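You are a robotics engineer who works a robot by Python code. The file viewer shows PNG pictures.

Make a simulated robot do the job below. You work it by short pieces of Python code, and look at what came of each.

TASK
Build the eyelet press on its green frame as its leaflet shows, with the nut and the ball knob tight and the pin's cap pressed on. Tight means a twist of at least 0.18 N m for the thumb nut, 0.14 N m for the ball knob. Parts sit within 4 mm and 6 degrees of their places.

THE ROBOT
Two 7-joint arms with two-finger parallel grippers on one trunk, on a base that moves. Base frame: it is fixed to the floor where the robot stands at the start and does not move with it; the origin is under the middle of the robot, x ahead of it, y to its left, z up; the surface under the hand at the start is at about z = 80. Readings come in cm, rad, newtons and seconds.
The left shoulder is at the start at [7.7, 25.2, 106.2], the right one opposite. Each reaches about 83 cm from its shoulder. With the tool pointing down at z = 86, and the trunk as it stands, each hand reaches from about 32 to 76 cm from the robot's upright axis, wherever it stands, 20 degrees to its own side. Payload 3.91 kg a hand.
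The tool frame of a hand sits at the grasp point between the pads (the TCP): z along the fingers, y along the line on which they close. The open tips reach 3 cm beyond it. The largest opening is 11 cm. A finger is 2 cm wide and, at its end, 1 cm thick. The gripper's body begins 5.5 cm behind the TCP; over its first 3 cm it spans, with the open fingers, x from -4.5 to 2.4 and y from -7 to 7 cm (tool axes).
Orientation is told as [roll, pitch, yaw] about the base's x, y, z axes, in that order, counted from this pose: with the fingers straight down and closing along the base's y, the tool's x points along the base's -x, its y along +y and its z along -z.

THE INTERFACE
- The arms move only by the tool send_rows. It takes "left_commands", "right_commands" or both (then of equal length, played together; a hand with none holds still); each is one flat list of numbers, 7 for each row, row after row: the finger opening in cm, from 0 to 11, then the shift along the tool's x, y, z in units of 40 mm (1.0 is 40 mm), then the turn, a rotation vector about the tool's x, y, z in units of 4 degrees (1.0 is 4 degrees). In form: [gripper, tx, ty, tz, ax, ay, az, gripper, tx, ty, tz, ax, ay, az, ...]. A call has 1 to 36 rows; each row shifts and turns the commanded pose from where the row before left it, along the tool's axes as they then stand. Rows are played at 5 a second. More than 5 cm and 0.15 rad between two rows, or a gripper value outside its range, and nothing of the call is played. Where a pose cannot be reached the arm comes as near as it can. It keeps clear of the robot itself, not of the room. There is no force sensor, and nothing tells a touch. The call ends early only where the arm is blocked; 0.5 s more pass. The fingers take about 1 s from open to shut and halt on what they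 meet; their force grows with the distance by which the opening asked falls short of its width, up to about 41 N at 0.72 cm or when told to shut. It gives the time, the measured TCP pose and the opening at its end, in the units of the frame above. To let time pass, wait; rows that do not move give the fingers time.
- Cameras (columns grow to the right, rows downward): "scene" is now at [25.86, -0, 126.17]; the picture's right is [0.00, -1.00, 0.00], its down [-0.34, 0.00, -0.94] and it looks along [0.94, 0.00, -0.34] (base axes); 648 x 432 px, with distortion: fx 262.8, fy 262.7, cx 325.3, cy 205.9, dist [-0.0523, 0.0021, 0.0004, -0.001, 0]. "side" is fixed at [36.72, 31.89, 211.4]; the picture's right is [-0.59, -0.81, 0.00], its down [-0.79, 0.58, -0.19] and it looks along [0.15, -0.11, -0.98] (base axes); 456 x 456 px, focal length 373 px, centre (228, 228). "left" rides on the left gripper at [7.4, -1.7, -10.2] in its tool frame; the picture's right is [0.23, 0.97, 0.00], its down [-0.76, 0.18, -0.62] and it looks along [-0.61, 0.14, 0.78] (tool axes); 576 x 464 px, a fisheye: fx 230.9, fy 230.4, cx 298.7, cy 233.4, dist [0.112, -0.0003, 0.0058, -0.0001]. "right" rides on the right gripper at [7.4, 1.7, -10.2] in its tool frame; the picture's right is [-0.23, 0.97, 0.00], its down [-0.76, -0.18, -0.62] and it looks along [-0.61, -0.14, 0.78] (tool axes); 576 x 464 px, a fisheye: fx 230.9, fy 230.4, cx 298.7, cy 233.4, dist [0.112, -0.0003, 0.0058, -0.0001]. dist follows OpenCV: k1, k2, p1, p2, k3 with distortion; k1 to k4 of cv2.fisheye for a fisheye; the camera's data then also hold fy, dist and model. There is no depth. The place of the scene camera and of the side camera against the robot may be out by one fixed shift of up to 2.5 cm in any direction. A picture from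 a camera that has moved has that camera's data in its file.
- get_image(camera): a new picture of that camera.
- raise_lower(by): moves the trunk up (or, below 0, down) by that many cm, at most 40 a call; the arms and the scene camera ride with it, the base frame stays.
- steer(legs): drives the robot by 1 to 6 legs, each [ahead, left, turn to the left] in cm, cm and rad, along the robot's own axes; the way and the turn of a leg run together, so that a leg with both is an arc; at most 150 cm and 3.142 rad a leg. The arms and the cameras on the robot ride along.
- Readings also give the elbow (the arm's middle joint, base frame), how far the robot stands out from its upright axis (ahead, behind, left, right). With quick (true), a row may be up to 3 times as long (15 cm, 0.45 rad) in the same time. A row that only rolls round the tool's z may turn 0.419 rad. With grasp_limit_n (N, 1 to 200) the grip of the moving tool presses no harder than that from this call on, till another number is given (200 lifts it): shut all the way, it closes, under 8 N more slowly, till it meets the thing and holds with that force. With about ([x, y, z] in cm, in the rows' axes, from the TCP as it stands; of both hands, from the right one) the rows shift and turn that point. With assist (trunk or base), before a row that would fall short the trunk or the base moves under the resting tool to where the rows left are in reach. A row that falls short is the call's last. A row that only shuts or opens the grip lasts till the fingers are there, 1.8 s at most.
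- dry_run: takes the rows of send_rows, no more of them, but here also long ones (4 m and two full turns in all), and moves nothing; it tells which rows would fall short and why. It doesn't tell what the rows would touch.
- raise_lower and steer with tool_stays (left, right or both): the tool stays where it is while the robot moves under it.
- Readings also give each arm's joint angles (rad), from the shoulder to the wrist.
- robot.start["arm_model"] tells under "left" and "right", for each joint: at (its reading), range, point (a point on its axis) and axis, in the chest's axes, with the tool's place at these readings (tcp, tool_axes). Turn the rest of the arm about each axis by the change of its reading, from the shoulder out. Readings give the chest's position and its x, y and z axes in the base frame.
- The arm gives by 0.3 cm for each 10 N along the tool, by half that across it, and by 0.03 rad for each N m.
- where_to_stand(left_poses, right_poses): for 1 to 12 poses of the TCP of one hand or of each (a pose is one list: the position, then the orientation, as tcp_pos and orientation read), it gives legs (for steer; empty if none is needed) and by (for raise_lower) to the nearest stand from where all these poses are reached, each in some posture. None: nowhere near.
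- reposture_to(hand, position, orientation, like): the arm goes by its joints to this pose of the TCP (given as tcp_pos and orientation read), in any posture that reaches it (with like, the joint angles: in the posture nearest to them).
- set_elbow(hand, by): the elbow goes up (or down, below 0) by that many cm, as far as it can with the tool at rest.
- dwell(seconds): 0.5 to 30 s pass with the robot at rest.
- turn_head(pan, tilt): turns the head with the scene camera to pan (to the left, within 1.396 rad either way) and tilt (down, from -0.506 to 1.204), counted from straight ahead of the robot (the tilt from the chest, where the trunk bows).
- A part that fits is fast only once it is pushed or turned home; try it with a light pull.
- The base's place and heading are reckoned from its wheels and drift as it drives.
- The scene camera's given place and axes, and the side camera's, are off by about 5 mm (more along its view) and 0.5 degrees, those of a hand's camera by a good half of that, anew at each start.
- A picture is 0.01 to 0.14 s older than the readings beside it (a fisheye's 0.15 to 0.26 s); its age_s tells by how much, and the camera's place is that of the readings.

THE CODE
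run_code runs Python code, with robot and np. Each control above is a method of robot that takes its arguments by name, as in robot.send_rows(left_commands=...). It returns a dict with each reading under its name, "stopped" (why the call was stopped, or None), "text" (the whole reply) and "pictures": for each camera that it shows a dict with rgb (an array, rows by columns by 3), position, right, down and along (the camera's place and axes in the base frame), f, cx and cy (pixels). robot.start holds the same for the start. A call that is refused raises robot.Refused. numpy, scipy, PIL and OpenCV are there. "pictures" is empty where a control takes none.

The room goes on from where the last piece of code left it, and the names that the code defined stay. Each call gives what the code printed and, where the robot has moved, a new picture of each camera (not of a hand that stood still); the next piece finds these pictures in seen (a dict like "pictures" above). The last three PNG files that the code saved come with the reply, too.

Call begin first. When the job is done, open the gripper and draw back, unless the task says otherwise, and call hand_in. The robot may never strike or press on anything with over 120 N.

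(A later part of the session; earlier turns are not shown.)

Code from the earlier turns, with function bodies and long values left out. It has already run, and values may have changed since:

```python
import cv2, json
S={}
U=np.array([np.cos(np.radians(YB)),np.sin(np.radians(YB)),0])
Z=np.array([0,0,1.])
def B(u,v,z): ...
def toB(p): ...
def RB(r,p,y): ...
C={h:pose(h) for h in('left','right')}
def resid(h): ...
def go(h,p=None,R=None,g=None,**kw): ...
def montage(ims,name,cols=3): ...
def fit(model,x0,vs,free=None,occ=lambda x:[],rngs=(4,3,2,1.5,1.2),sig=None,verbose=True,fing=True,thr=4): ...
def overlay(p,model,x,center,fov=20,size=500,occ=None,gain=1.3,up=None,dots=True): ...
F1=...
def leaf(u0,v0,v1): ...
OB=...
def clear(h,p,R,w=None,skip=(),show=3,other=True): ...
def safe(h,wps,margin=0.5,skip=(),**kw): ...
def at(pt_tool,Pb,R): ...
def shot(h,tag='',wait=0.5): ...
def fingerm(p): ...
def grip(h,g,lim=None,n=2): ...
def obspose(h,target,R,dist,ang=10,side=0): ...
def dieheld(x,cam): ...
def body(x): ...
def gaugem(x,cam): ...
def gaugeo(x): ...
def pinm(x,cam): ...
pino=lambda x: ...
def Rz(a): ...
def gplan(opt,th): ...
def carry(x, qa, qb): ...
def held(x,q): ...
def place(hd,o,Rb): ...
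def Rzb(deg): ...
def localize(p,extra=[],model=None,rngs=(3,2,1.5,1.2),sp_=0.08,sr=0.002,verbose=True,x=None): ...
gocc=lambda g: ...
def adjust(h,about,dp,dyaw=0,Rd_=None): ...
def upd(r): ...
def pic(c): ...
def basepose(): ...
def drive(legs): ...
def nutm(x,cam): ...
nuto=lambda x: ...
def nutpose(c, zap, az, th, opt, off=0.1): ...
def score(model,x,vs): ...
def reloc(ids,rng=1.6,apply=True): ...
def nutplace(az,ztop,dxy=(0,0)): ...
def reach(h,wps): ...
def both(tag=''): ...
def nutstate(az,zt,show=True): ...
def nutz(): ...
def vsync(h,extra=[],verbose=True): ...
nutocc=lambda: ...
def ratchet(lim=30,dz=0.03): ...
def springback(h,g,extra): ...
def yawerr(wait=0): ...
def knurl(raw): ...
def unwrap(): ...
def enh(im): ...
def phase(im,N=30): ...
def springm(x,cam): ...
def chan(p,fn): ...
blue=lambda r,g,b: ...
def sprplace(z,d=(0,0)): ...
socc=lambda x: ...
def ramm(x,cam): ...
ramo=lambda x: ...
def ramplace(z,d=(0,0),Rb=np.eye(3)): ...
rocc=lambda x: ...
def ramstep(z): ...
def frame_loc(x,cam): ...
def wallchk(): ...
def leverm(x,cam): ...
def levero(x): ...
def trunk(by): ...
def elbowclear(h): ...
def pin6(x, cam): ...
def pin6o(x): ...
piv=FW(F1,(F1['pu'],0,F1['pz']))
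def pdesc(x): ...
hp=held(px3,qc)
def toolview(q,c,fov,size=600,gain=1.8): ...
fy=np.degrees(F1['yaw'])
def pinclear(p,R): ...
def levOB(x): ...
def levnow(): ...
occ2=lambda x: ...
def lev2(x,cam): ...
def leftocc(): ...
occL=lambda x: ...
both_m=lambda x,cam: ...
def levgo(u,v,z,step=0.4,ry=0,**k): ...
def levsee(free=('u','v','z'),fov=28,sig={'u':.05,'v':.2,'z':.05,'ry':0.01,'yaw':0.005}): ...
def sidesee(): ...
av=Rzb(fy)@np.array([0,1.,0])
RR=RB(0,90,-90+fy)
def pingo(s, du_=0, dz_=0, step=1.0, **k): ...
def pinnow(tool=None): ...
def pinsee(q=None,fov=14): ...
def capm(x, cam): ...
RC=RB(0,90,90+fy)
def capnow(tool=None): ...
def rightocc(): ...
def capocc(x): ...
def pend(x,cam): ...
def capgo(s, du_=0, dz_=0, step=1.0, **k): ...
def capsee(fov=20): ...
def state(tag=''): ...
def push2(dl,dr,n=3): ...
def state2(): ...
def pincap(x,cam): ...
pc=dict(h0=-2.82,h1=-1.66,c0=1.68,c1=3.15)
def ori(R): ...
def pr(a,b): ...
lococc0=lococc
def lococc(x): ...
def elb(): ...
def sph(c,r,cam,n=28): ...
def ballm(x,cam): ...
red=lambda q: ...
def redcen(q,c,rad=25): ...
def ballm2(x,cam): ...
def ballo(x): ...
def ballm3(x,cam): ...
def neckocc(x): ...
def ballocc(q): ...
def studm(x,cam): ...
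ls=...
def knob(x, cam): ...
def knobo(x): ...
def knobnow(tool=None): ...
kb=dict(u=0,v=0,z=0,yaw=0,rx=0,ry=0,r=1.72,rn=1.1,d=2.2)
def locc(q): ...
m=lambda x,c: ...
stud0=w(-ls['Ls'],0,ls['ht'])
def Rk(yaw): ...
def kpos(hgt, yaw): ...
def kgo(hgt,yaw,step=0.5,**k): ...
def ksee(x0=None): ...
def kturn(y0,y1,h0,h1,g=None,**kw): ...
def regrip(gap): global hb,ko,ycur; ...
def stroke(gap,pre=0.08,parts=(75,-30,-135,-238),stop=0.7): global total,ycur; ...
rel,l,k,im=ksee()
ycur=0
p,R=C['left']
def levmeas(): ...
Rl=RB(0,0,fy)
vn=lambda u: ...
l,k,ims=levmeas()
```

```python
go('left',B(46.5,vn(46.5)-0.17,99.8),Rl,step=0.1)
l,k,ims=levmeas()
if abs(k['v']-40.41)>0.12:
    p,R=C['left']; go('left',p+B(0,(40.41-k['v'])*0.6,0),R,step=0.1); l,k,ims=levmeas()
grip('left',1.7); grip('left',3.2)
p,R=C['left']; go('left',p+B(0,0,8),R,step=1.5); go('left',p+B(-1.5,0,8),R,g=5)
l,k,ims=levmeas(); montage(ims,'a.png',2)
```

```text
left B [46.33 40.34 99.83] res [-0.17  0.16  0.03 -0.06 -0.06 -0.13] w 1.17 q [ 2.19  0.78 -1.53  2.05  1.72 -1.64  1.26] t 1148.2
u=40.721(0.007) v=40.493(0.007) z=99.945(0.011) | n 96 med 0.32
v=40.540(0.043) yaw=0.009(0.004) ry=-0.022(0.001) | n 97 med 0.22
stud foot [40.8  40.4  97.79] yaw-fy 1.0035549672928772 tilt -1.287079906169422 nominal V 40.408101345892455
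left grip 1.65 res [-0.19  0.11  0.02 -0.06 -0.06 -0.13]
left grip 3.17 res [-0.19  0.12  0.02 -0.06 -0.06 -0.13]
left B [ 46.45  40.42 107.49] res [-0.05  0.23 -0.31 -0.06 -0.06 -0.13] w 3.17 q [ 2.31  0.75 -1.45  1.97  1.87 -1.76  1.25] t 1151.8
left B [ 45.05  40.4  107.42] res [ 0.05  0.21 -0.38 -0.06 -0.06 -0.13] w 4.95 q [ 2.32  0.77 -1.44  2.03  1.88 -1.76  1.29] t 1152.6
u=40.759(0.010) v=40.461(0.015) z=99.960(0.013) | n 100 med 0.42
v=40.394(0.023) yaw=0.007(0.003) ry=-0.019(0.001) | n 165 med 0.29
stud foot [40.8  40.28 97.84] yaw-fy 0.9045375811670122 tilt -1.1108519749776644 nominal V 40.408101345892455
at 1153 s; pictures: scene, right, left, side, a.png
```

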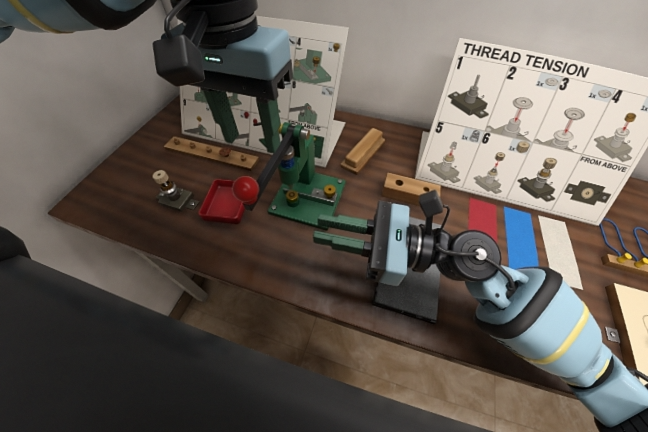

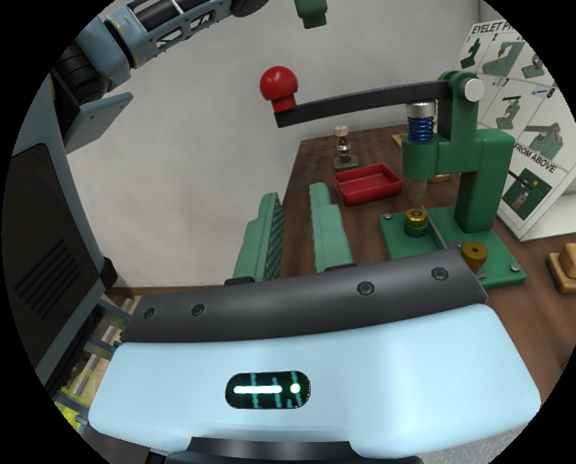

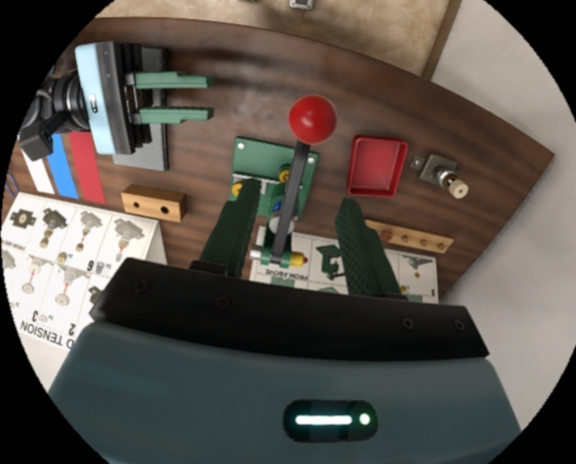

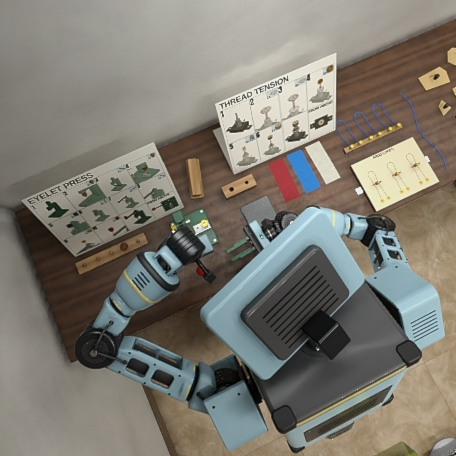

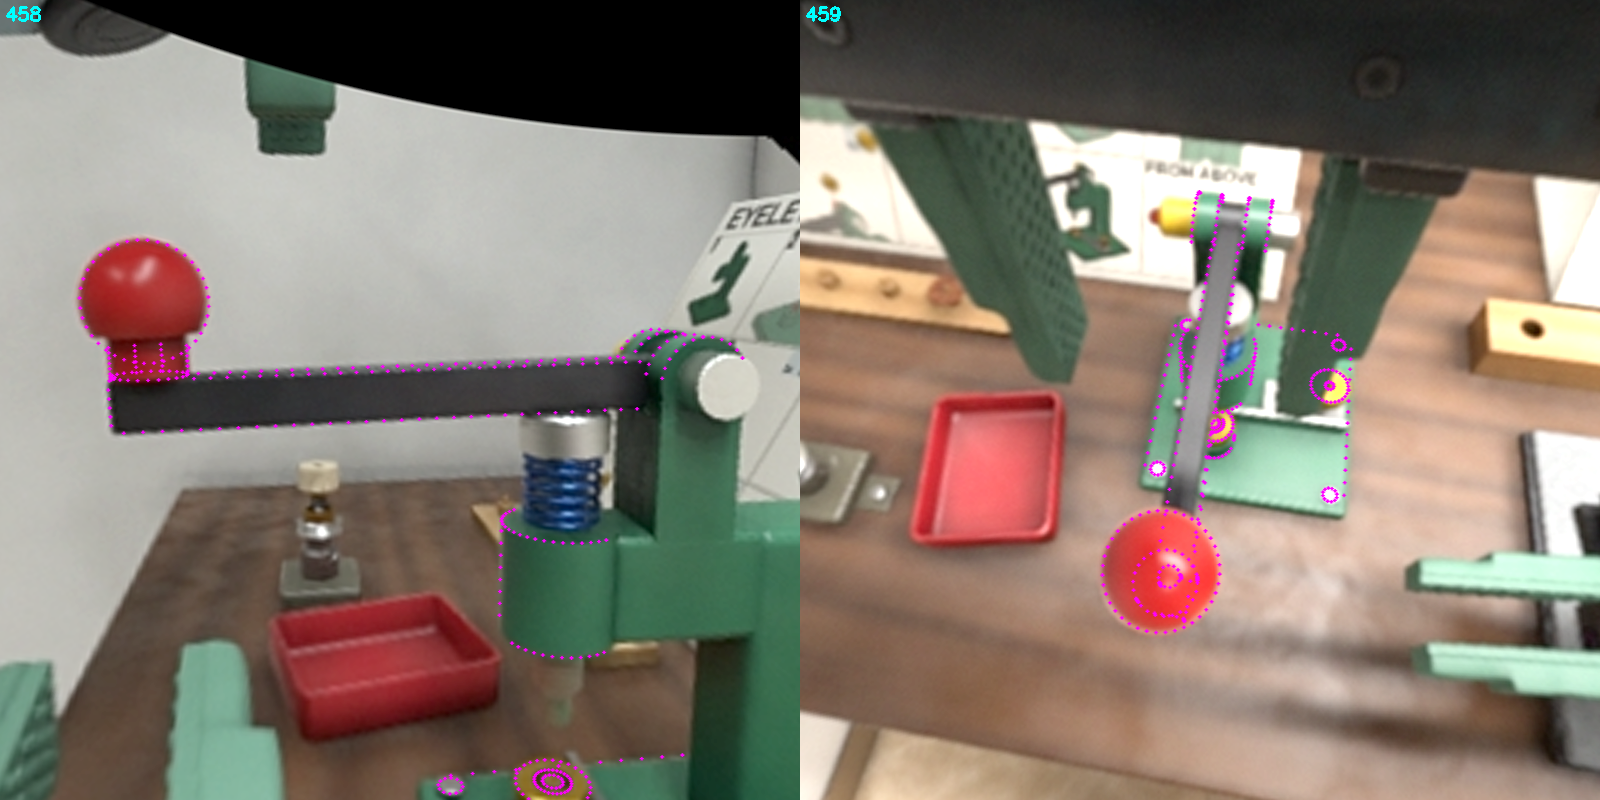

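```python
OB['ball']=('cyl',(40.8,40.45,97.8),(40.8,40.45,101.8),1.8)
safe('left',[(B(46,58,108),RB(0,0,0),6)],margin=2); elb()
safe('right',[(B(47,24,98),RB(0,70,-90),3),(B(54,28,95),RB(0,60,-90),3)],margin=2,step=2.5); print(elbowclear('right'))
qs=localize(shot('right'),[OB['ball']])
safe('right',[(B(57,29.5,101),RB(0,40,-90),3),(B(56.5,32.5,104),RB(0,8,-90),3),(B(56.0,34.6,104),RB(0,8,-90),3)],margin=2,step=2.5)
qt=localize(shot('right'),[OB['ball']])
safe('right',[(B(56.0,36.2,104),RB(0,8,-90),3)],margin=2,step=2.5)
qu=localize(shot('right'),[OB['ball']])
montage([overlay(qt,None,pc,tuple(piv),fov=28,size=640,gain=1.6,up=U),overlay(qu,None,pc,tuple(piv),fov=28,size=640,gain=1.6,up=U),overlay(qs,None,pc,(55.5,37,84),fov=35,size=640,gain=1.5,up=Z)],'a.png',3)
```

```text
clear [(3.45, 'finger', 'ball')]
left B [ 46.04  58.18 108.02] res [ 0.04  0.18  0.02 -0.17 -0.11 -0.11] w 5.96 q [ 2.32  1.18 -1.42  1.95  1.82 -1.89  0.81] t 1154.9
   elbow [ 23.97  77.04 116.42] wall gap 11.0
clear [(7.92, 'body', 'mat'), (6.69, 'finger', 'pin')]
right B [54.   27.93 94.69] res [-0.   -0.07 -0.31  0.16  0.2   0.22] w 3.01 q [ 1.66  0.46 -1.27  1.67 -1.36  0.79 -0.64] t 1157.0
[(13.3, 'frog'), (13.4, 'table')]
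loc 460 [-0.03 -0.03 -0.09] [-0.13  0.07 -0.  ] n 238 med 0.21
clear [(5.32, 'finger', 'pin'), (4.49, 'finger', 'pin'), (3.04, 'finger', 'pin')]
right B [ 55.9   34.35 103.82] res [-0.1  -0.25 -0.18 -0.09  0.06  0.11] w 3.01 q [ 2.25 -0.15 -1.52  1.   -1.37  1.56 -0.4 ] t 1159.8
loc 461 [-0.01  0.06  0.12] [ 0.01 -0.1   0.04] n 196 med 0.26
clear [(2.5, 'finger', 'forktop')]
right B [ 55.91  36.03 103.85] res [-0.09 -0.17 -0.15  0.02  0.06  0.11] w 3.01 q [ 2.25 -0.2  -1.52  0.93 -1.37  1.56 -0.42] t 1161.0
loc 462 [-0.05  0.    0.01] [ 0.02 -0.08  0.07] n 183 med 0.24
at 1162 s; pictures: scene, right, left, side, a.png
```

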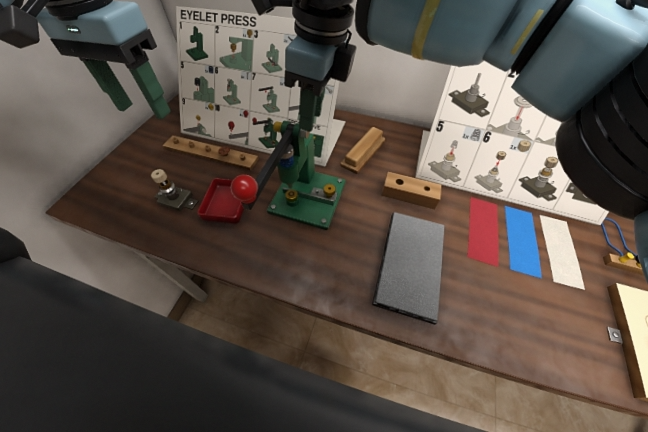

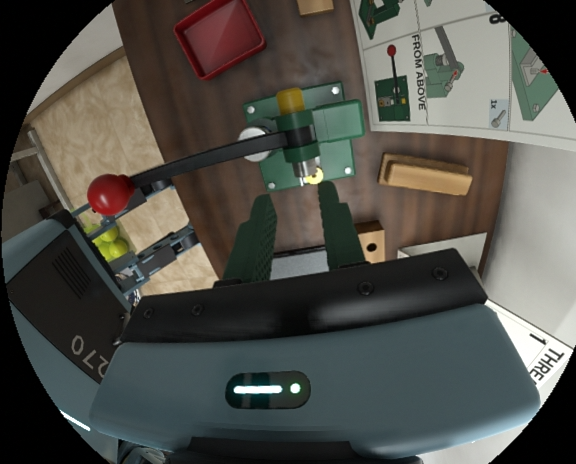

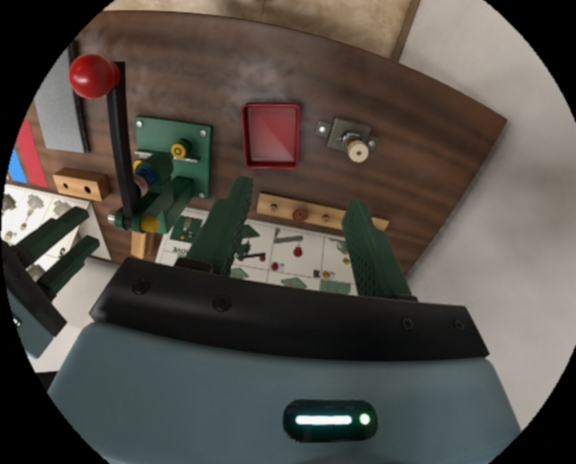

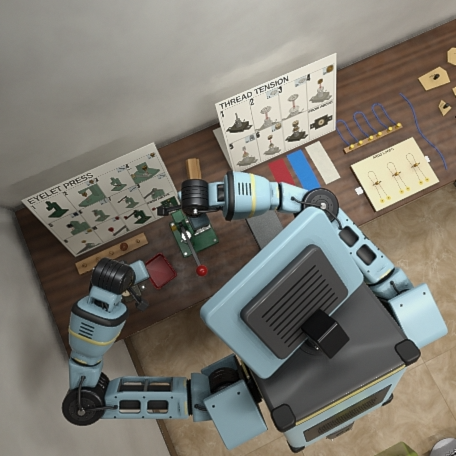

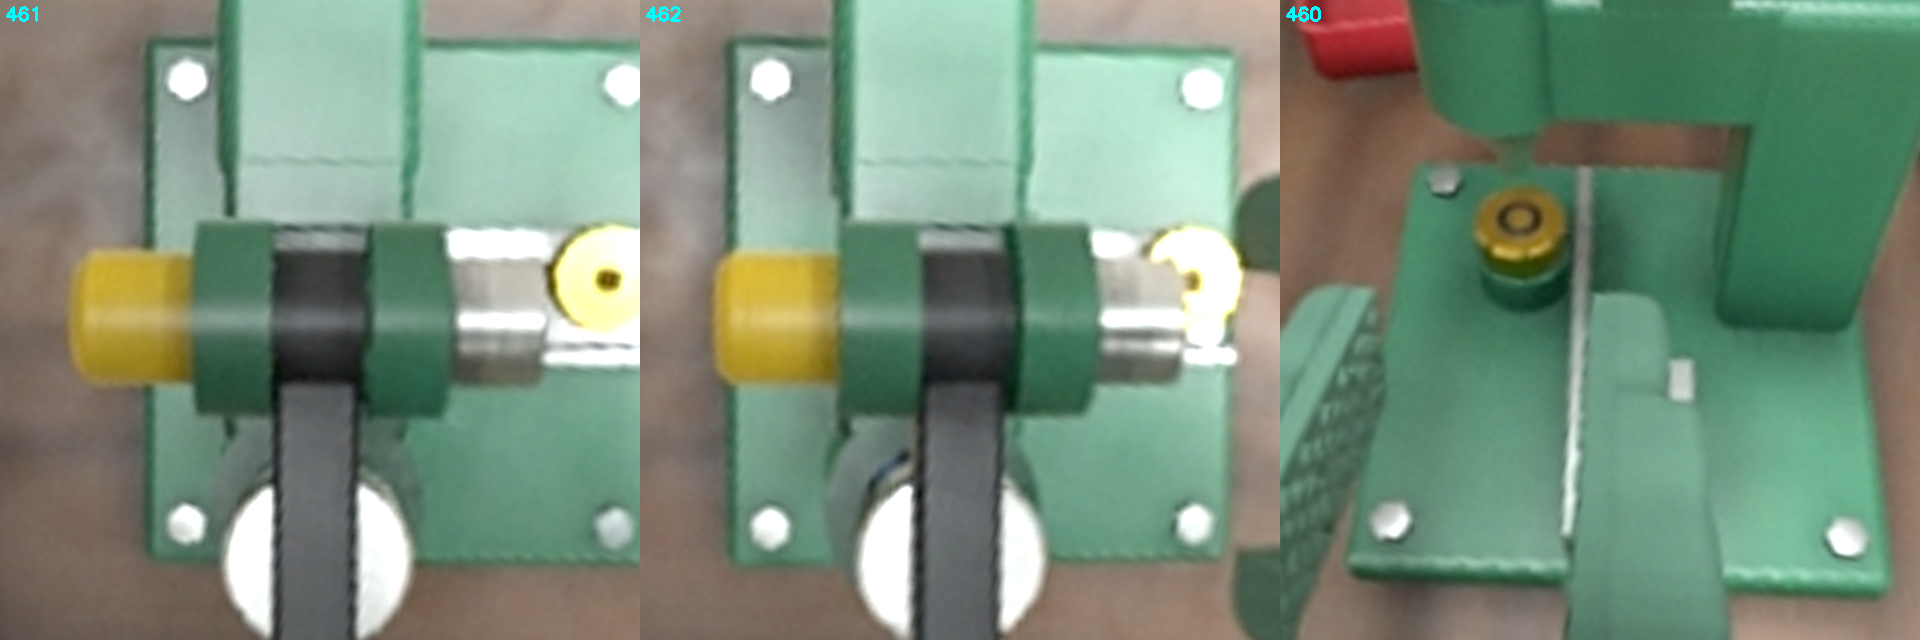

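```python
safe('right',[(B(56.5,31,104),RB(0,8,-90),3.2),(B(57,29,101),RB(0,50,-90),3.2),(B(56.65,30,97.6),RR,3.2)],margin=2,step=2.5); print(elbowclear('right'))
for wp in [(B(46,56,107),RB(0,20,60),3.2),(B(52,52,104),RB(0,60,90),3.2),(B(56.8,51,100),RC,3.2),(B(56.85,49.5,97.6),RC,3.2)]:
    safe('left',[wp],margin=1.5,step=2.5); elb()
print(elbowclear('left'))
vsync('right',[OB['ball']]); vsync('left',[OB['ball']]+rightocc())
hp2=(np.array([0,0.0,1.95]),hp[1]); hc2=np.array([0,0,3.3])
pR=at(hp2[0],piv+av*(-2.88),RR); pLc=at(hc2,piv+av*1.70,RC); print(toB(pR),toB(pLc))
print(clear('right',pR,RR,3.2,show=4),clear('left',pLc,RC,3.2,show=4))
go('right',pR-RR[:,2]*1.5,RR,step=1.5); go('left',pLc-RC[:,2]*1.5,RC,step=1.5)
qr,ql=both(); qr=localize(qr,[OB['ball']]); ql=localize(ql,[OB['ball']]+rightocc())
montage([toolview(qr,(0,0,4),30,600,1.3),toolview(ql,(0,0,4),30,600,1.3)],'a.png',2)
```

```text
clear [(2.79, 'finger', 'pin'), (5.52, 'finger', 'pin'), (4.42, 'finger', 'pin')]
right B [56.62 30.04 97.4 ] res [-0.03  0.04 -0.2   0.18 -0.12  0.21] w 3.17 q [ 1.34  0.3  -0.92  1.48 -1.01  0.74 -1.22] t 1165.3
[(4.6, 'table'), (9.4, 'frog')]
clear [(12.61, 'finger', 'ball')]
left B [ 45.85  55.92 106.87] res [-0.15 -0.08 -0.13 -0.33 -0.12  0.09] w 3.33 q [ 2.29  1.19 -1.5   1.82  2.09 -1.77  1.78] t 1168.4
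   elbow [ 23.77  77.31 116.18] wall gap 10.7
clear [(7.38, 'finger', 'pin')]
left B [ 52.02  52.21 103.92] res [ 0.02  0.21 -0.08 -0.22  0.11  0.1 ] w 3.16 q [ 1.98  1.24 -1.45  1.66  2.55 -1.25  1.83] t 1171.0
   elbow [ 22.89  78.09 111.91] wall gap 9.9
clear [(4.68, 'finger', 'pin')]
left B [56.63 51.19 99.76] res [-0.17  0.19 -0.24 -0.05  0.09 -0.16] w 3.16 q [ 1.47  1.02 -1.04  1.32  2.86 -1.35  1.51] t 1172.5
   elbow [ 26.43  74.16 102.38] wall gap 13.8
clear [(3.1, 'finger', 'pin')]
left B [56.75 49.58 97.35] res [-0.1   0.08 -0.25 -0.02  0.16  0.06] w 3.16 q [ 1.36  0.95 -0.92  1.32  2.77 -1.34  1.52] t 1173.4
   elbow [26.65 73.36 99.9 ] wall gap 14.6
[(13.4, 'table'), (13.9, 'tens')]
vsync right [-0.01  0.01 -0.18] [ 0.04 -0.09  0.22] loc-meas [-0.02 -0.03  0.03]
vsync left [-0.1   0.27 -0.18] [ 0.08  0.09 -0.1 ] loc-meas [ 0.01  0.11 -0.05]
[56.71 35.44 97.61] [56.79 45.27 97.61]
[(0.29, 'finger', 'fork'), (0.3, 'finger', 'forktop'), (0.68, 'finger', 'pin'), (0.7, 'finger', 'spring')] [(0.39, 'finger', 'fork'), (0.42, 'finger', 'forktop'), (0.68, 'finger', 'pin'), (0.85, 'finger', 'spring')]
right B [56.65 34.05 97.74] res [-0.05  0.12  0.13  0.23 -0.15 -0.14] w 3.17 q [ 1.37  0.21 -0.97  1.42 -1.04  0.69 -1.2 ] t 1175.4
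left B [56.82 46.52 97.73] res [ 0.01 -0.25  0.12  0.01  0.16 -0.11] w 3.16 q [ 1.29  0.9  -0.8   1.39  2.67 -1.28  1.6 ] t 1176.4
loc 465 [-0.    0.02  0.06] [-0.02 -0.01  0.05] n 62 med 0.27
loc 466 [0.03 0.14 0.07] [ 0.07 -0.03 -0.04] n 52 med 0.33
at 1177 s; pictures: scene, right, left, side, a.png
```

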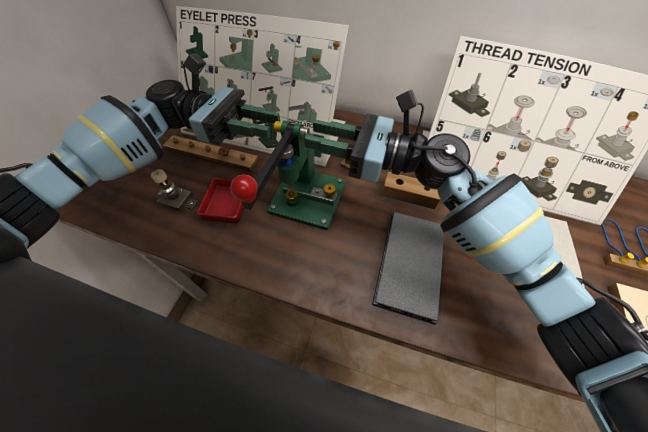

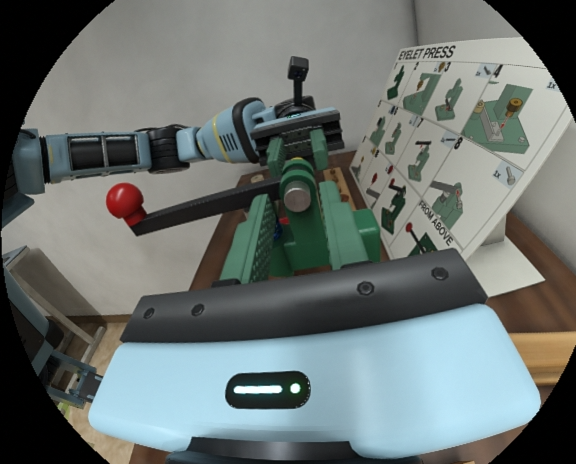

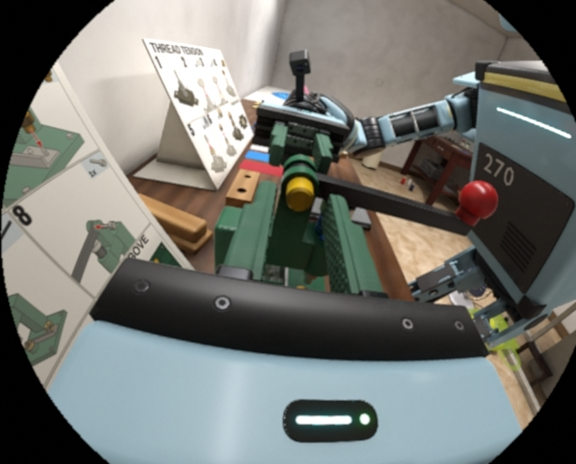

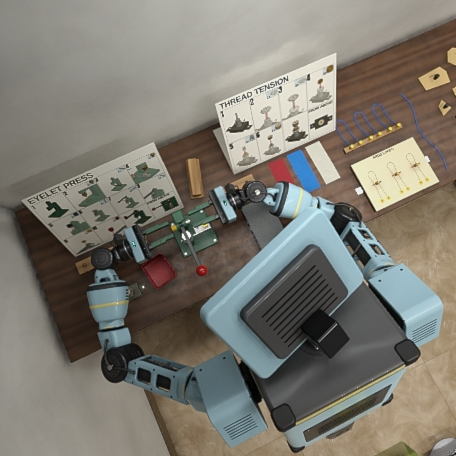

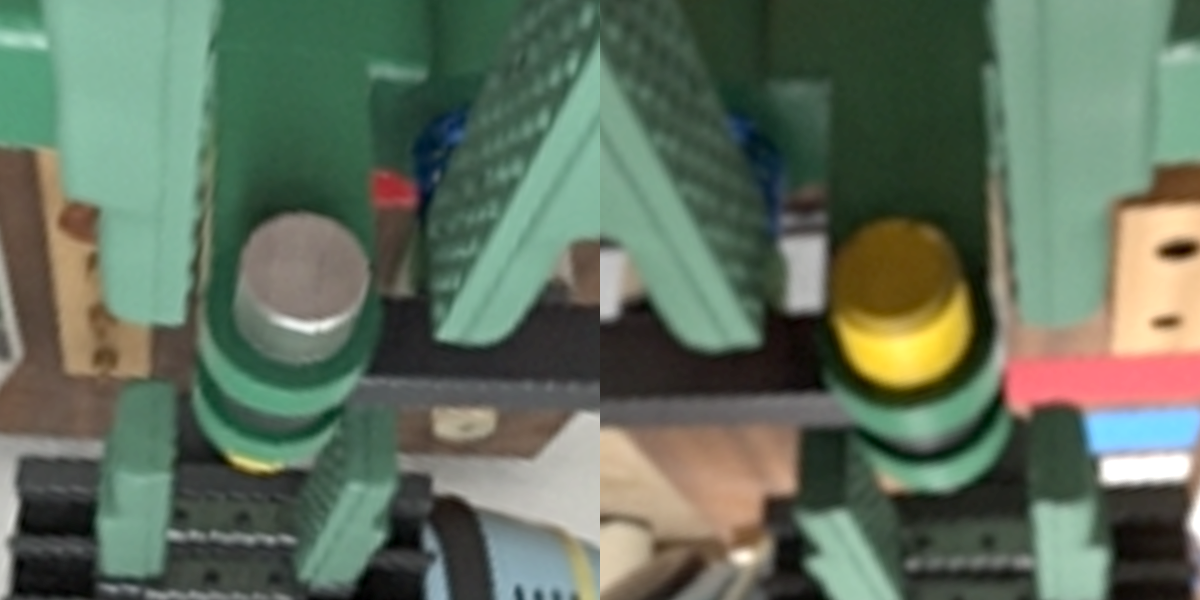

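```python
go('right',pR-RR[:,2]*0.2-B(0,0,0.06),RR,step=0.5); go('left',pLc-RC[:,2]*0.1-B(0,0,0.06),RC,step=0.5)
grip('right',2.2); grip('right',0,12); grip('right',0,200); grip('left',2.3); grip('left',0,12); grip('left',0,200)
ims=[state2()]; print('start',toB(S['left_tcp_pos']),toB(S['right_tcp_pos']))
for d in(-0.15,-0.13):
    push2(d,0,n=2); upd(robot.dwell(seconds=0.5)); print('  held',toB(S['left_tcp_pos']),toB(S['right_tcp_pos']))
ims.append(state2())
push2(0.28,0,n=2); push2(0.4,0.45,n=3); push2(0.35,0.35,n=3); ims.append(state2()); print('  pressed',toB(S['left_tcp_pos']),toB(S['right_tcp_pos']))
push2(-0.72,-0.72,n=4); ims.append(state2()); print('  relaxed',toB(S['left_tcp_pos']),toB(S['right_tcp_pos']))
montage([i[0] for i in ims]+[i[1] for i in ims],'a.png',len(ims))
```

```text
right B [56.72 35.19 97.68] res [ 0.01 -0.05  0.13  0.14 -0.09 -0.02] w 3.17 q [ 1.38  0.18 -0.98  1.4  -1.05  0.68 -1.2 ] t 1177.9
left B [56.75 45.22 97.61] res [-0.05 -0.15  0.06  0.    0.16 -0.06] w 3.16 q [ 1.24  0.85 -0.71  1.41  2.59 -1.27  1.66] t 1178.9
right grip 2.18 res [ 0.   -0.07  0.12  0.18 -0.12 -0.08]
right grip 1.7 res [ 0.03 -0.08  0.13  0.18 -0.13 -0.14]
right grip 1.63 res [ 0.04 -0.08  0.13  0.18 -0.13 -0.31]
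left grip 2.33 res [-0.03 -0.13  0.07 -0.    0.1  -0.11]
left grip 1.75 res [-0.02 -0.12  0.06 -0.    0.1  -0.11]
left grip 1.67 res [-0.02 -0.12  0.07 -0.01  0.22  0.  ]
start [56.78 45.25 97.62] [56.74 35.16 97.68]
stopped None resL [-0.02 -0.26  0.06  0.01  0.    0.06] resR [ 0.04 -0.07  0.13  0.17 -0.13 -0.25] 1.67 1.66
  held [56.78 45.26 97.61] [56.75 35.17 97.68]
stopped None resL [ 0.09 -0.37 -0.1  -0.1  -0.02 -0.23] resR [ 0.05 -0.03  0.13  0.19 -0.11 -0.31] 1.67 1.66
  held [56.88 45.29 97.45] [56.75 35.22 97.68]
stopped None resL [ 0.08 -0.08 -0.1  -0.22 -0.03 -0.06] resR [ 0.04 -0.02  0.13  0.16 -0.14  0.09] 1.67 1.66
stopped None resL [ 0.09  0.32 -0.09 -0.   -0.01  0.  ] resR [ 0.05 -0.46  0.08  0.25 -0.11 -0.19] 1.67 1.66
stopped None resL [ 0.1   0.66 -0.09  0.04 -0.02  0.23] resR [ 0.07 -0.8   0.06  0.04 -0.01 -0.02] 1.67 1.66
  pressed [56.89 45.28 97.47] [56.79 35.24 97.61]
stopped None resL [ 0.09 -0.06 -0.09  0.05 -0.09  0.17] resR [ 0.06 -0.09  0.06 -0.01  0.   -0.14] 1.67 1.66
  relaxed [56.88 45.28 97.46] [56.77 35.23 97.62]
at 1192 s; pictures: scene, right, left, side, a.png
```

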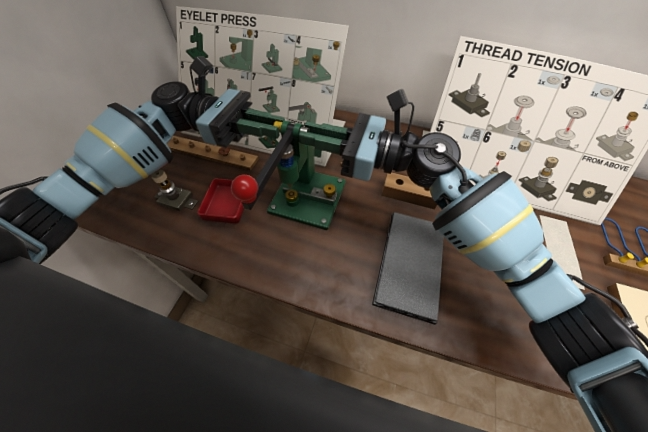

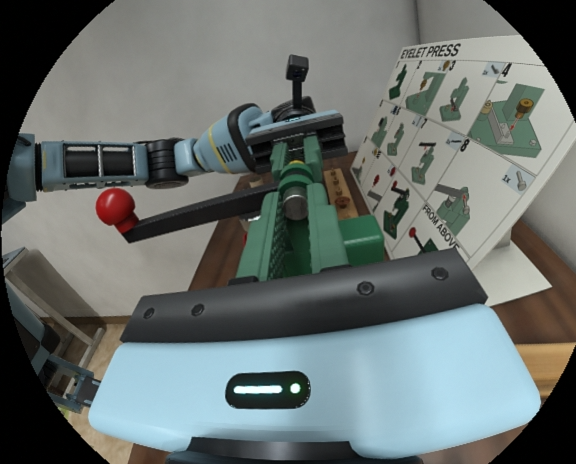

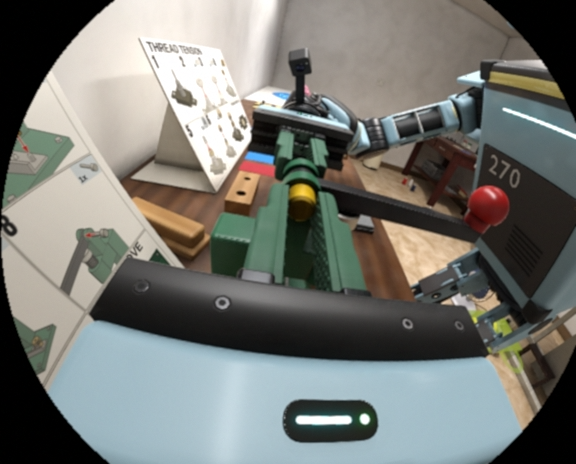

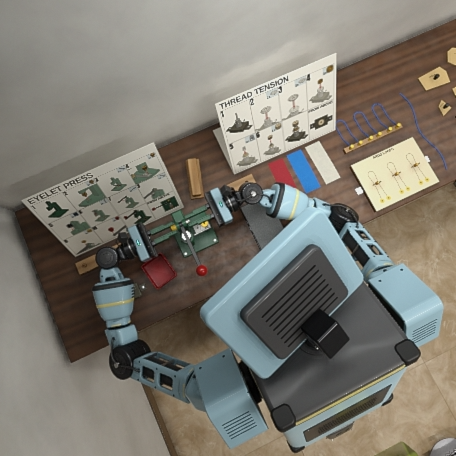

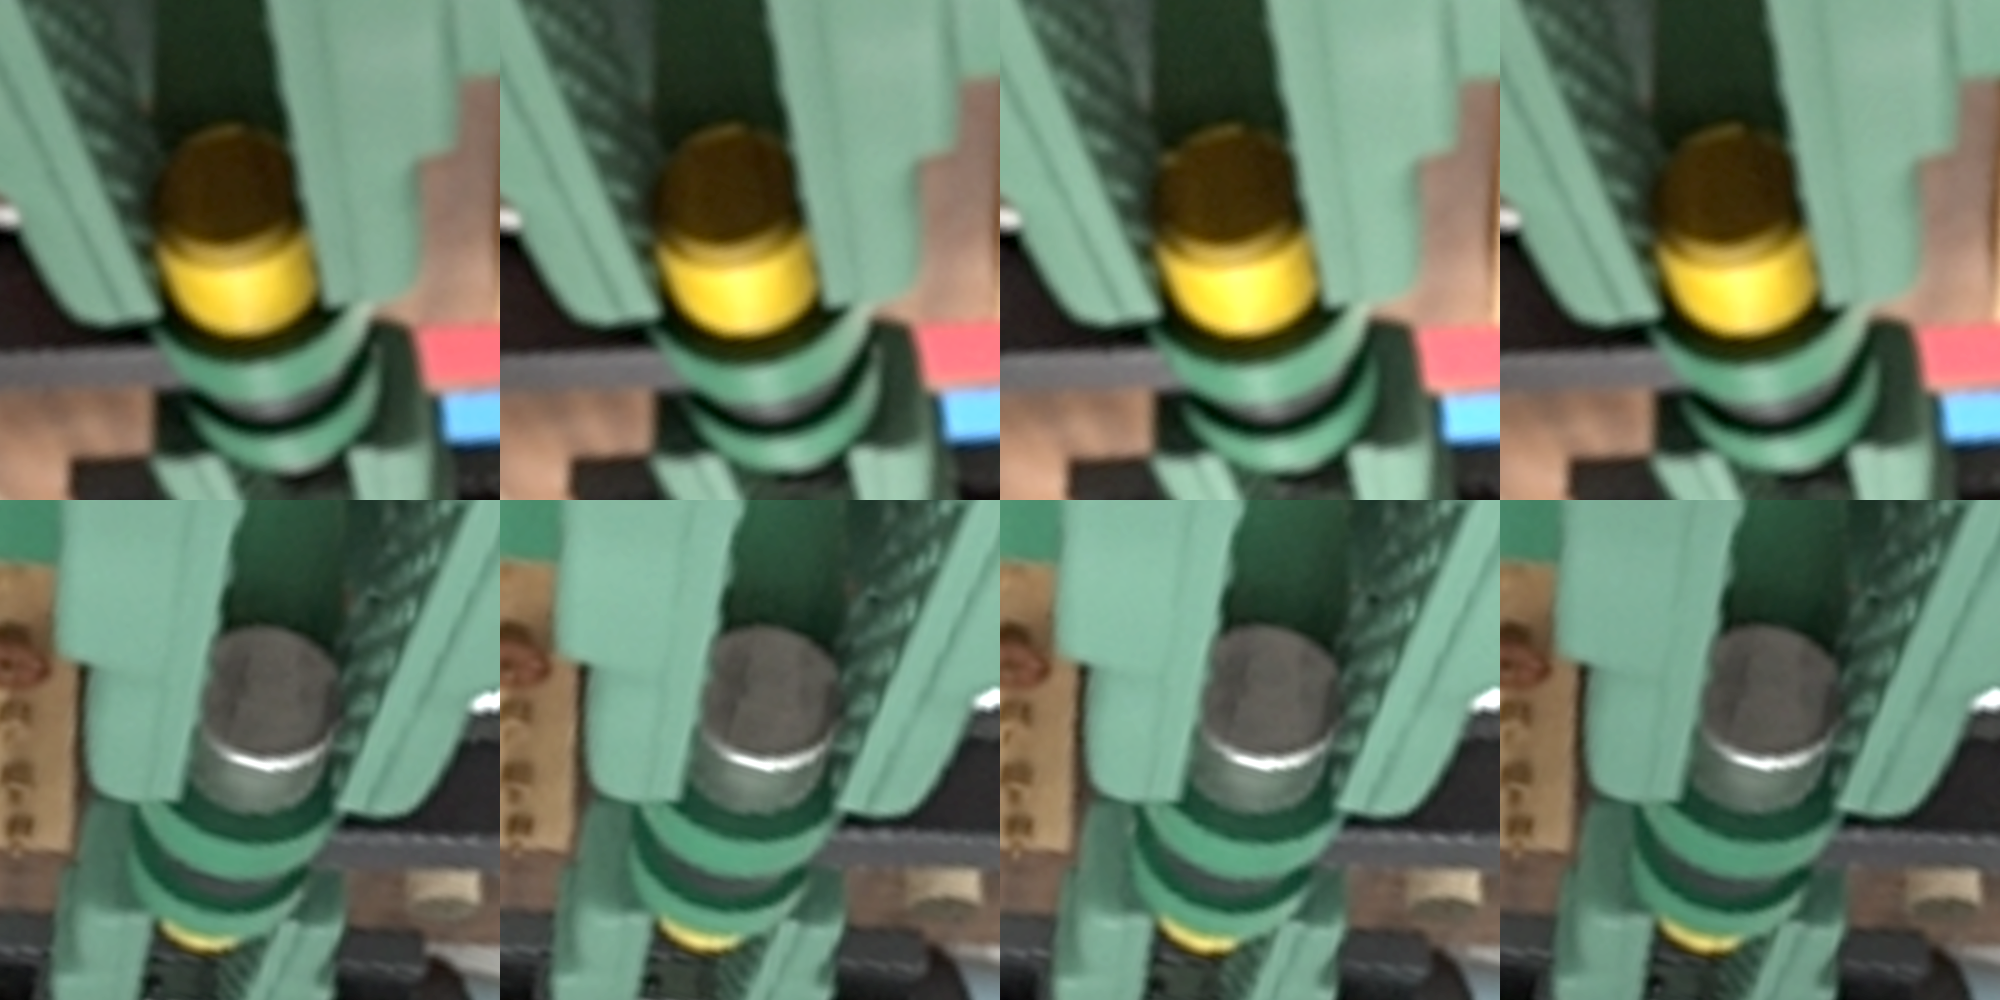

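```python
grip('left',2.3); grip('left',3.2); grip('right',2.2); grip('right',3.2)
p,R=C['right']; go('right',p-R[:,2]*6,step=1.5)
p,R=C['left']; go('left',p-R[:,2]*5,step=1.5)
for wp in [(B(52,53,104),RB(0,60,90),4),(B(46,56,108),RB(0,15,50),5),(B(45.5,41,110),RB(0,0,0),5)]:
    safe('left',[wp],margin=1.5,step=2.5)
safe('right',[(B(48,24,96),RB(0,82,-90),5)],margin=2,step=2.5); print(elbowclear('right'))
l,k,ims=levmeas()
qr=localize(shot('right'),[OB['ball']])
montage(ims+[overlay(qr,None,None,(51,40,90),fov=62,size=800,gain=1.3,up=Z),overlay(qr,None,None,(55.5,37,84),fov=26,size=800,gain=1.4,up=Z)],'a.png',2)
```

```text
left grip 2.26 res [ 0.02 -0.07  0.09  0.02 -0.04  0.17]
left grip 3.16 res [ 0.02 -0.1   0.08  0.02 -0.04  0.  ]
right grip 2.23 res [ 0.05 -0.07  0.06  0.12 -0.11 -0.02]
right grip 3.28 res [ 0.05 -0.08  0.07  0.2  -0.19 -0.14]
right B [56.7  29.23 97.68] res [ 0.04 -0.09  0.13  0.1  -0.13 -0.31] w 3.28 q [ 1.33  0.32 -0.92  1.5  -1.01  0.74 -1.21] t 1197.2
left B [56.81 50.22 97.67] res [-0.03 -0.12  0.12 -0.    0.01  0.  ] w 3.16 q [ 1.19  0.84 -0.55  1.31  2.53 -1.43  1.68] t 1198.6
clear [(4.25, 'finger', 'pin')]
left B [ 52.16  52.77 104.08] res [ 0.16 -0.23  0.08 -0.33 -0.28  0.4 ] w 3.98 q [ 1.39  1.11 -0.62  1.64  2.26 -1.45  2.04] t 1200.6
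clear [(8.6, 'finger', 'pin')]
left B [ 46.25  55.75 107.85] res [ 0.25 -0.25 -0.15 -0.   -0.07 -0.02] w 5.02 q [ 1.99  1.09 -1.05  1.82  1.95 -1.99  1.74] t 1203.0
clear [(5.46, 'finger', 'ball')]
left B [ 45.55  40.66 110.12] res [ 0.05 -0.34  0.12 -0.11  0.06  0.06] w 5.02 q [ 2.4   0.76 -1.44  1.97  1.95 -1.8   1.26] t 1205.2
clear [(5.74, 'finger', 'pin')]
right B [47.92 23.97 96.16] res [-0.08 -0.03  0.16  0.39  0.05 -0.3 ] w 5.05 q [ 1.31  0.63 -1.03  1.93 -1.16  0.61 -0.94] t 1206.8
[(5.1, 'frog'), (6.2, 'table')]
u=40.808(0.010) v=40.374(0.012) z=99.977(0.013) | n 95 med 0.24
v=40.331(0.022) yaw=-0.006(0.003) ry=-0.020(0.001) | n 170 med 0.26
stud foot [40.8  40.43 97.84] yaw-fy 0.14966860051126368 tilt -1.118369920274864 nominal V 40.408101345892455
loc 477 [-0.05 -0.02  0.12] [0.11 0.03 0.07] n 151 med 0.19
at 1208 s; pictures: scene, right, left, side, a.png
```

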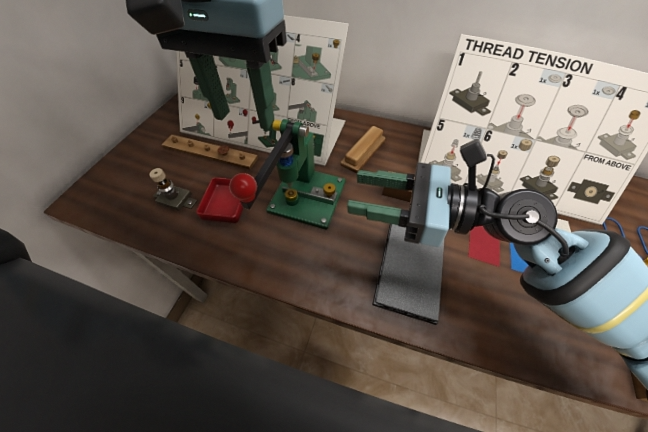

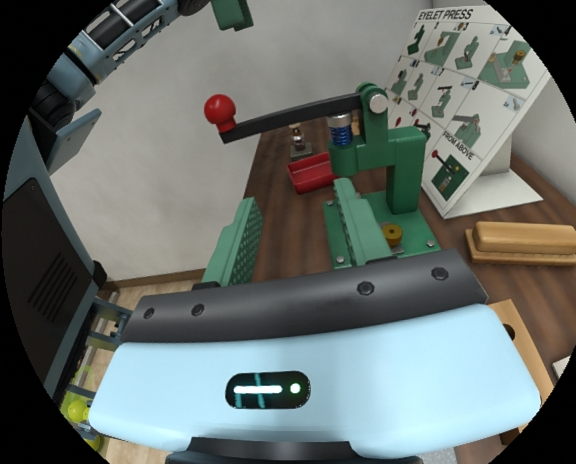

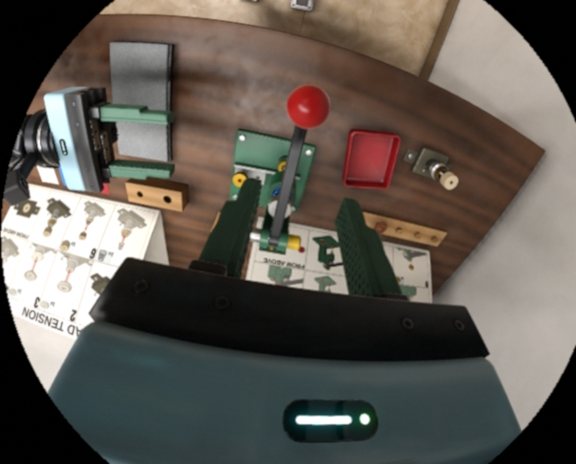

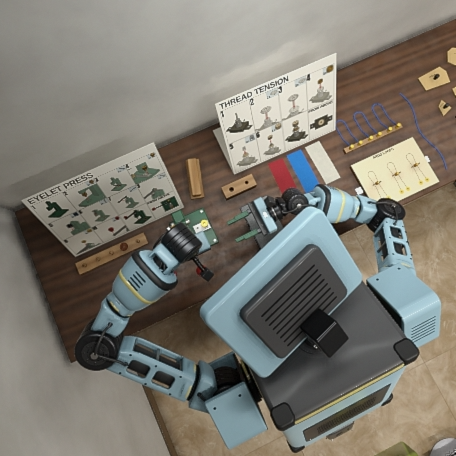

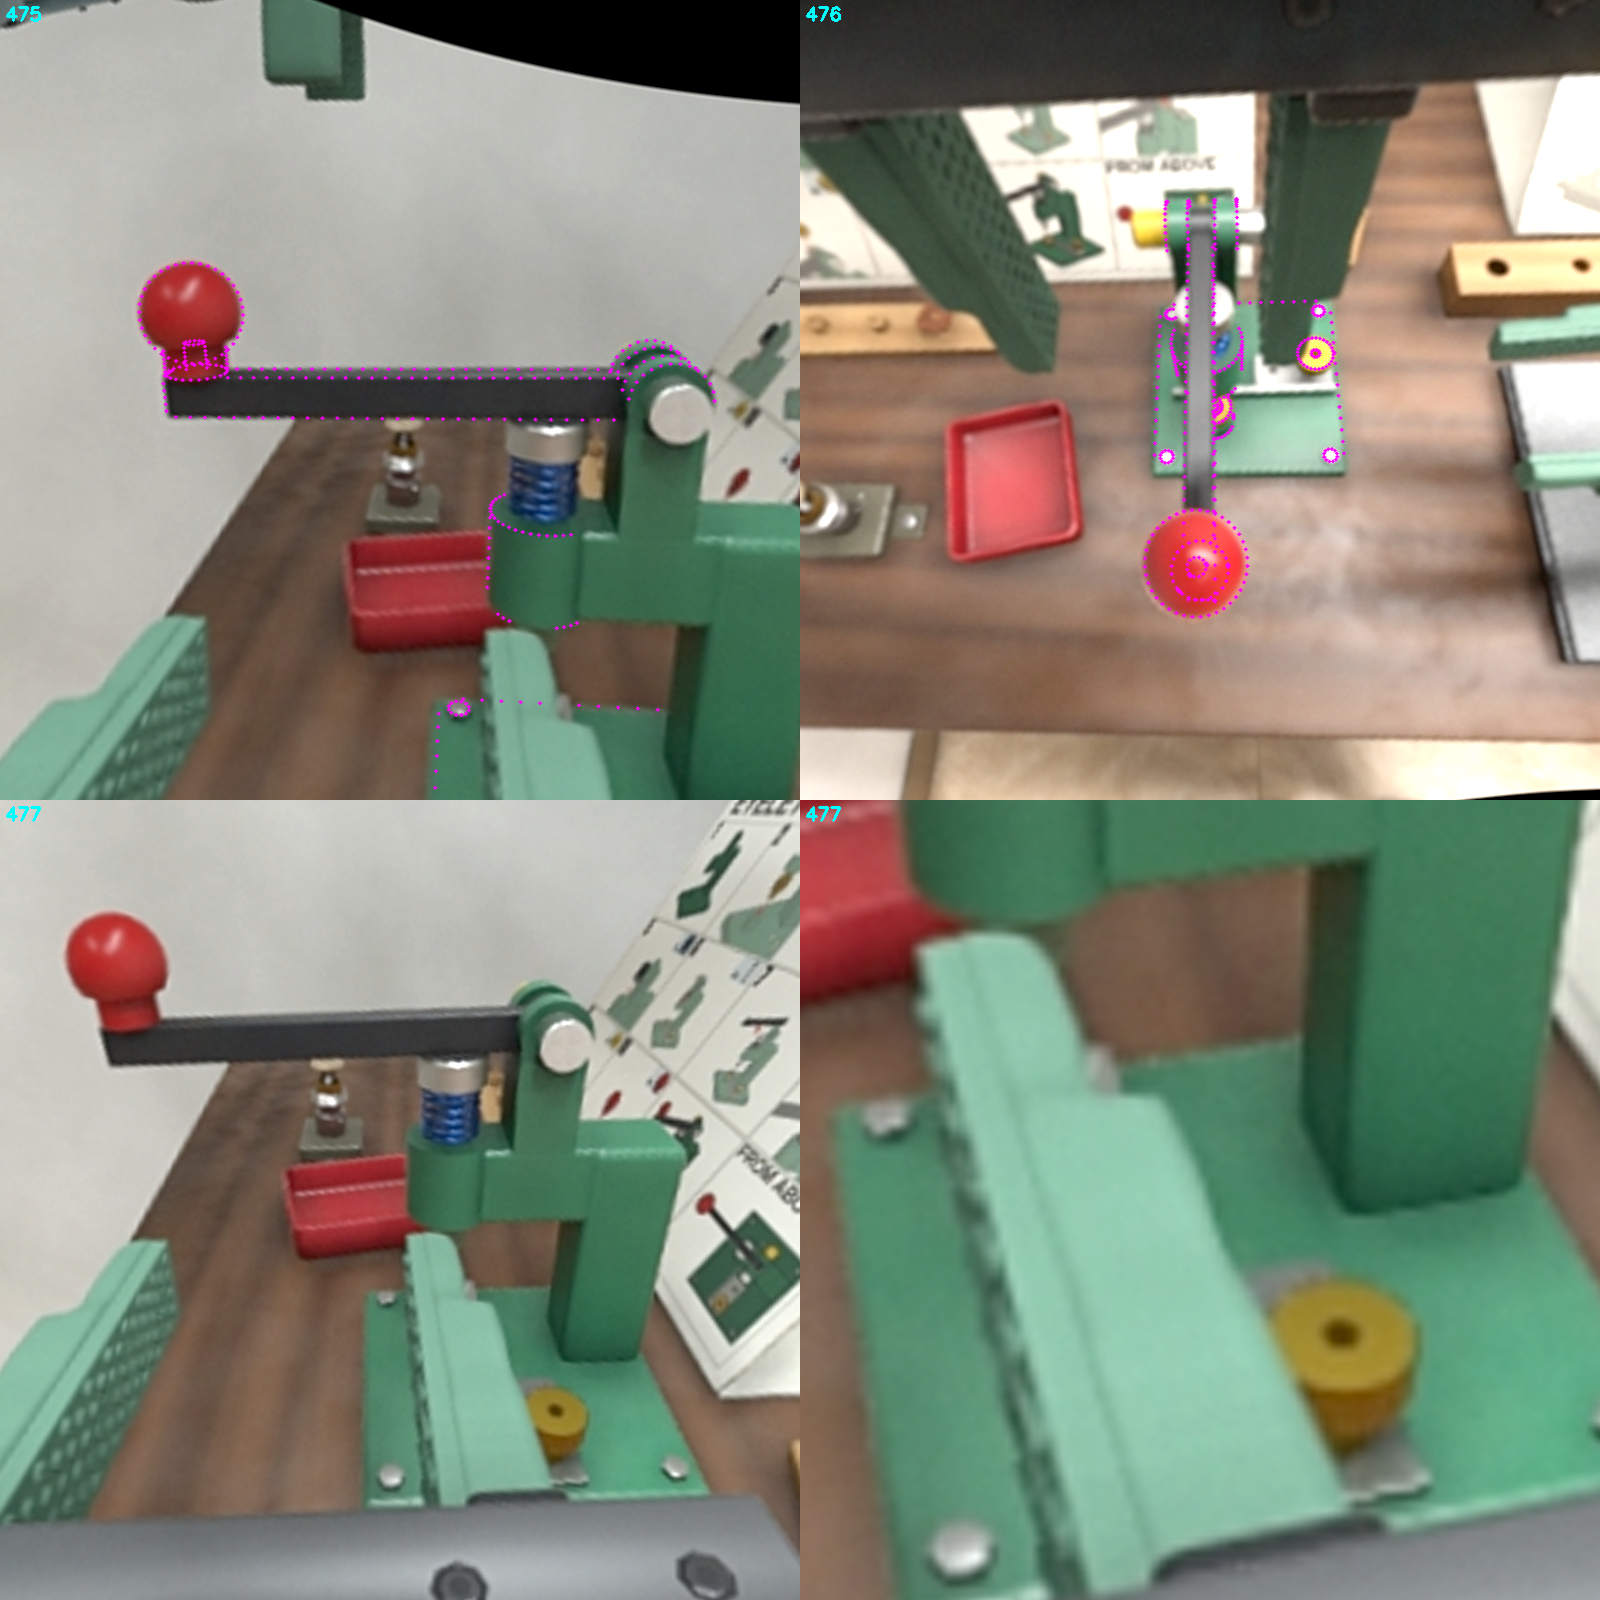

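```python
safe('right',[(B(52,20,98),RB(0,55,-90),8)],margin=2,step=2.5)
qr=localize(shot('right'),[OB['ball']])
safe('left',[(B(52,56,106),RB(0,0,0),8)],margin=2); ql=shot('left')
lf=overlay(ql,None,None,(69.5,49,84.5),fov=42,size=800,gain=1.3,up=Z)
safe('left',[(B(40,66,108),RB(0,0,0),8)],margin=2); elb()
safe('right',[(B(42,-4,106),RB(0,15,-50),8)],margin=2)
upd(robot.dwell(seconds=3))
s1=robot.get_image(camera='side')['pictures']['side']['rgb']; s0=robot.start['pictures']['side']['rgb']
montage([cv2.resize(s,(912,912),interpolation=cv2.INTER_CUBIC) for s in(s0,s1)],'b.png',2)
montage([overlay(qr,None,None,(52,40,90),fov=58,size=800,gain=1.3,up=Z),lf],'a.png',2)
```

```text
clear [(11.01, 'finger', 'pin')]
right B [52.01 20.06 98.14] res [ 0.01  0.06  0.14 -0.05  0.13 -0.11] w 8.04 q [ 1.71  0.67 -1.19  1.86 -1.34  0.94 -0.56] t 1209.0
loc 478 [0.05 0.02 0.11] [-0.2   0.02 -0.06] n 285 med 0.21
clear [(5.49, 'finger', 'ball')]
left B [ 51.89  55.92 106.13] res [-0.11 -0.08  0.13 -0.17  0.23  0.06] w 8.0 q [ 2.31  1.02 -1.5   1.76  1.76 -1.82  0.77] t 1210.9
clear [(11.1, 'finger', 'pin')]
left B [ 39.81  65.85 107.9 ] res [-0.19 -0.15 -0.1  -0.06  0.11  0.06] w 8.0 q [ 2.35  1.46 -1.38  2.04  1.83 -1.97  0.64] t 1213.5
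   elbow [ 15.61  79.95 114.64] wall gap 8.1
clear [(14.35, 'finger', 'block')]
right B [ 41.83  -4.26 106.17] res [-0.17 -0.26  0.17  0.05  0.04 -0.13] w 8.04 q [ 2.05  1.07 -1.14  2.07 -1.11  1.84 -1.15] t 1215.8
at 1219 s; pictures: scene, right, left, side, b.png, a.png
```

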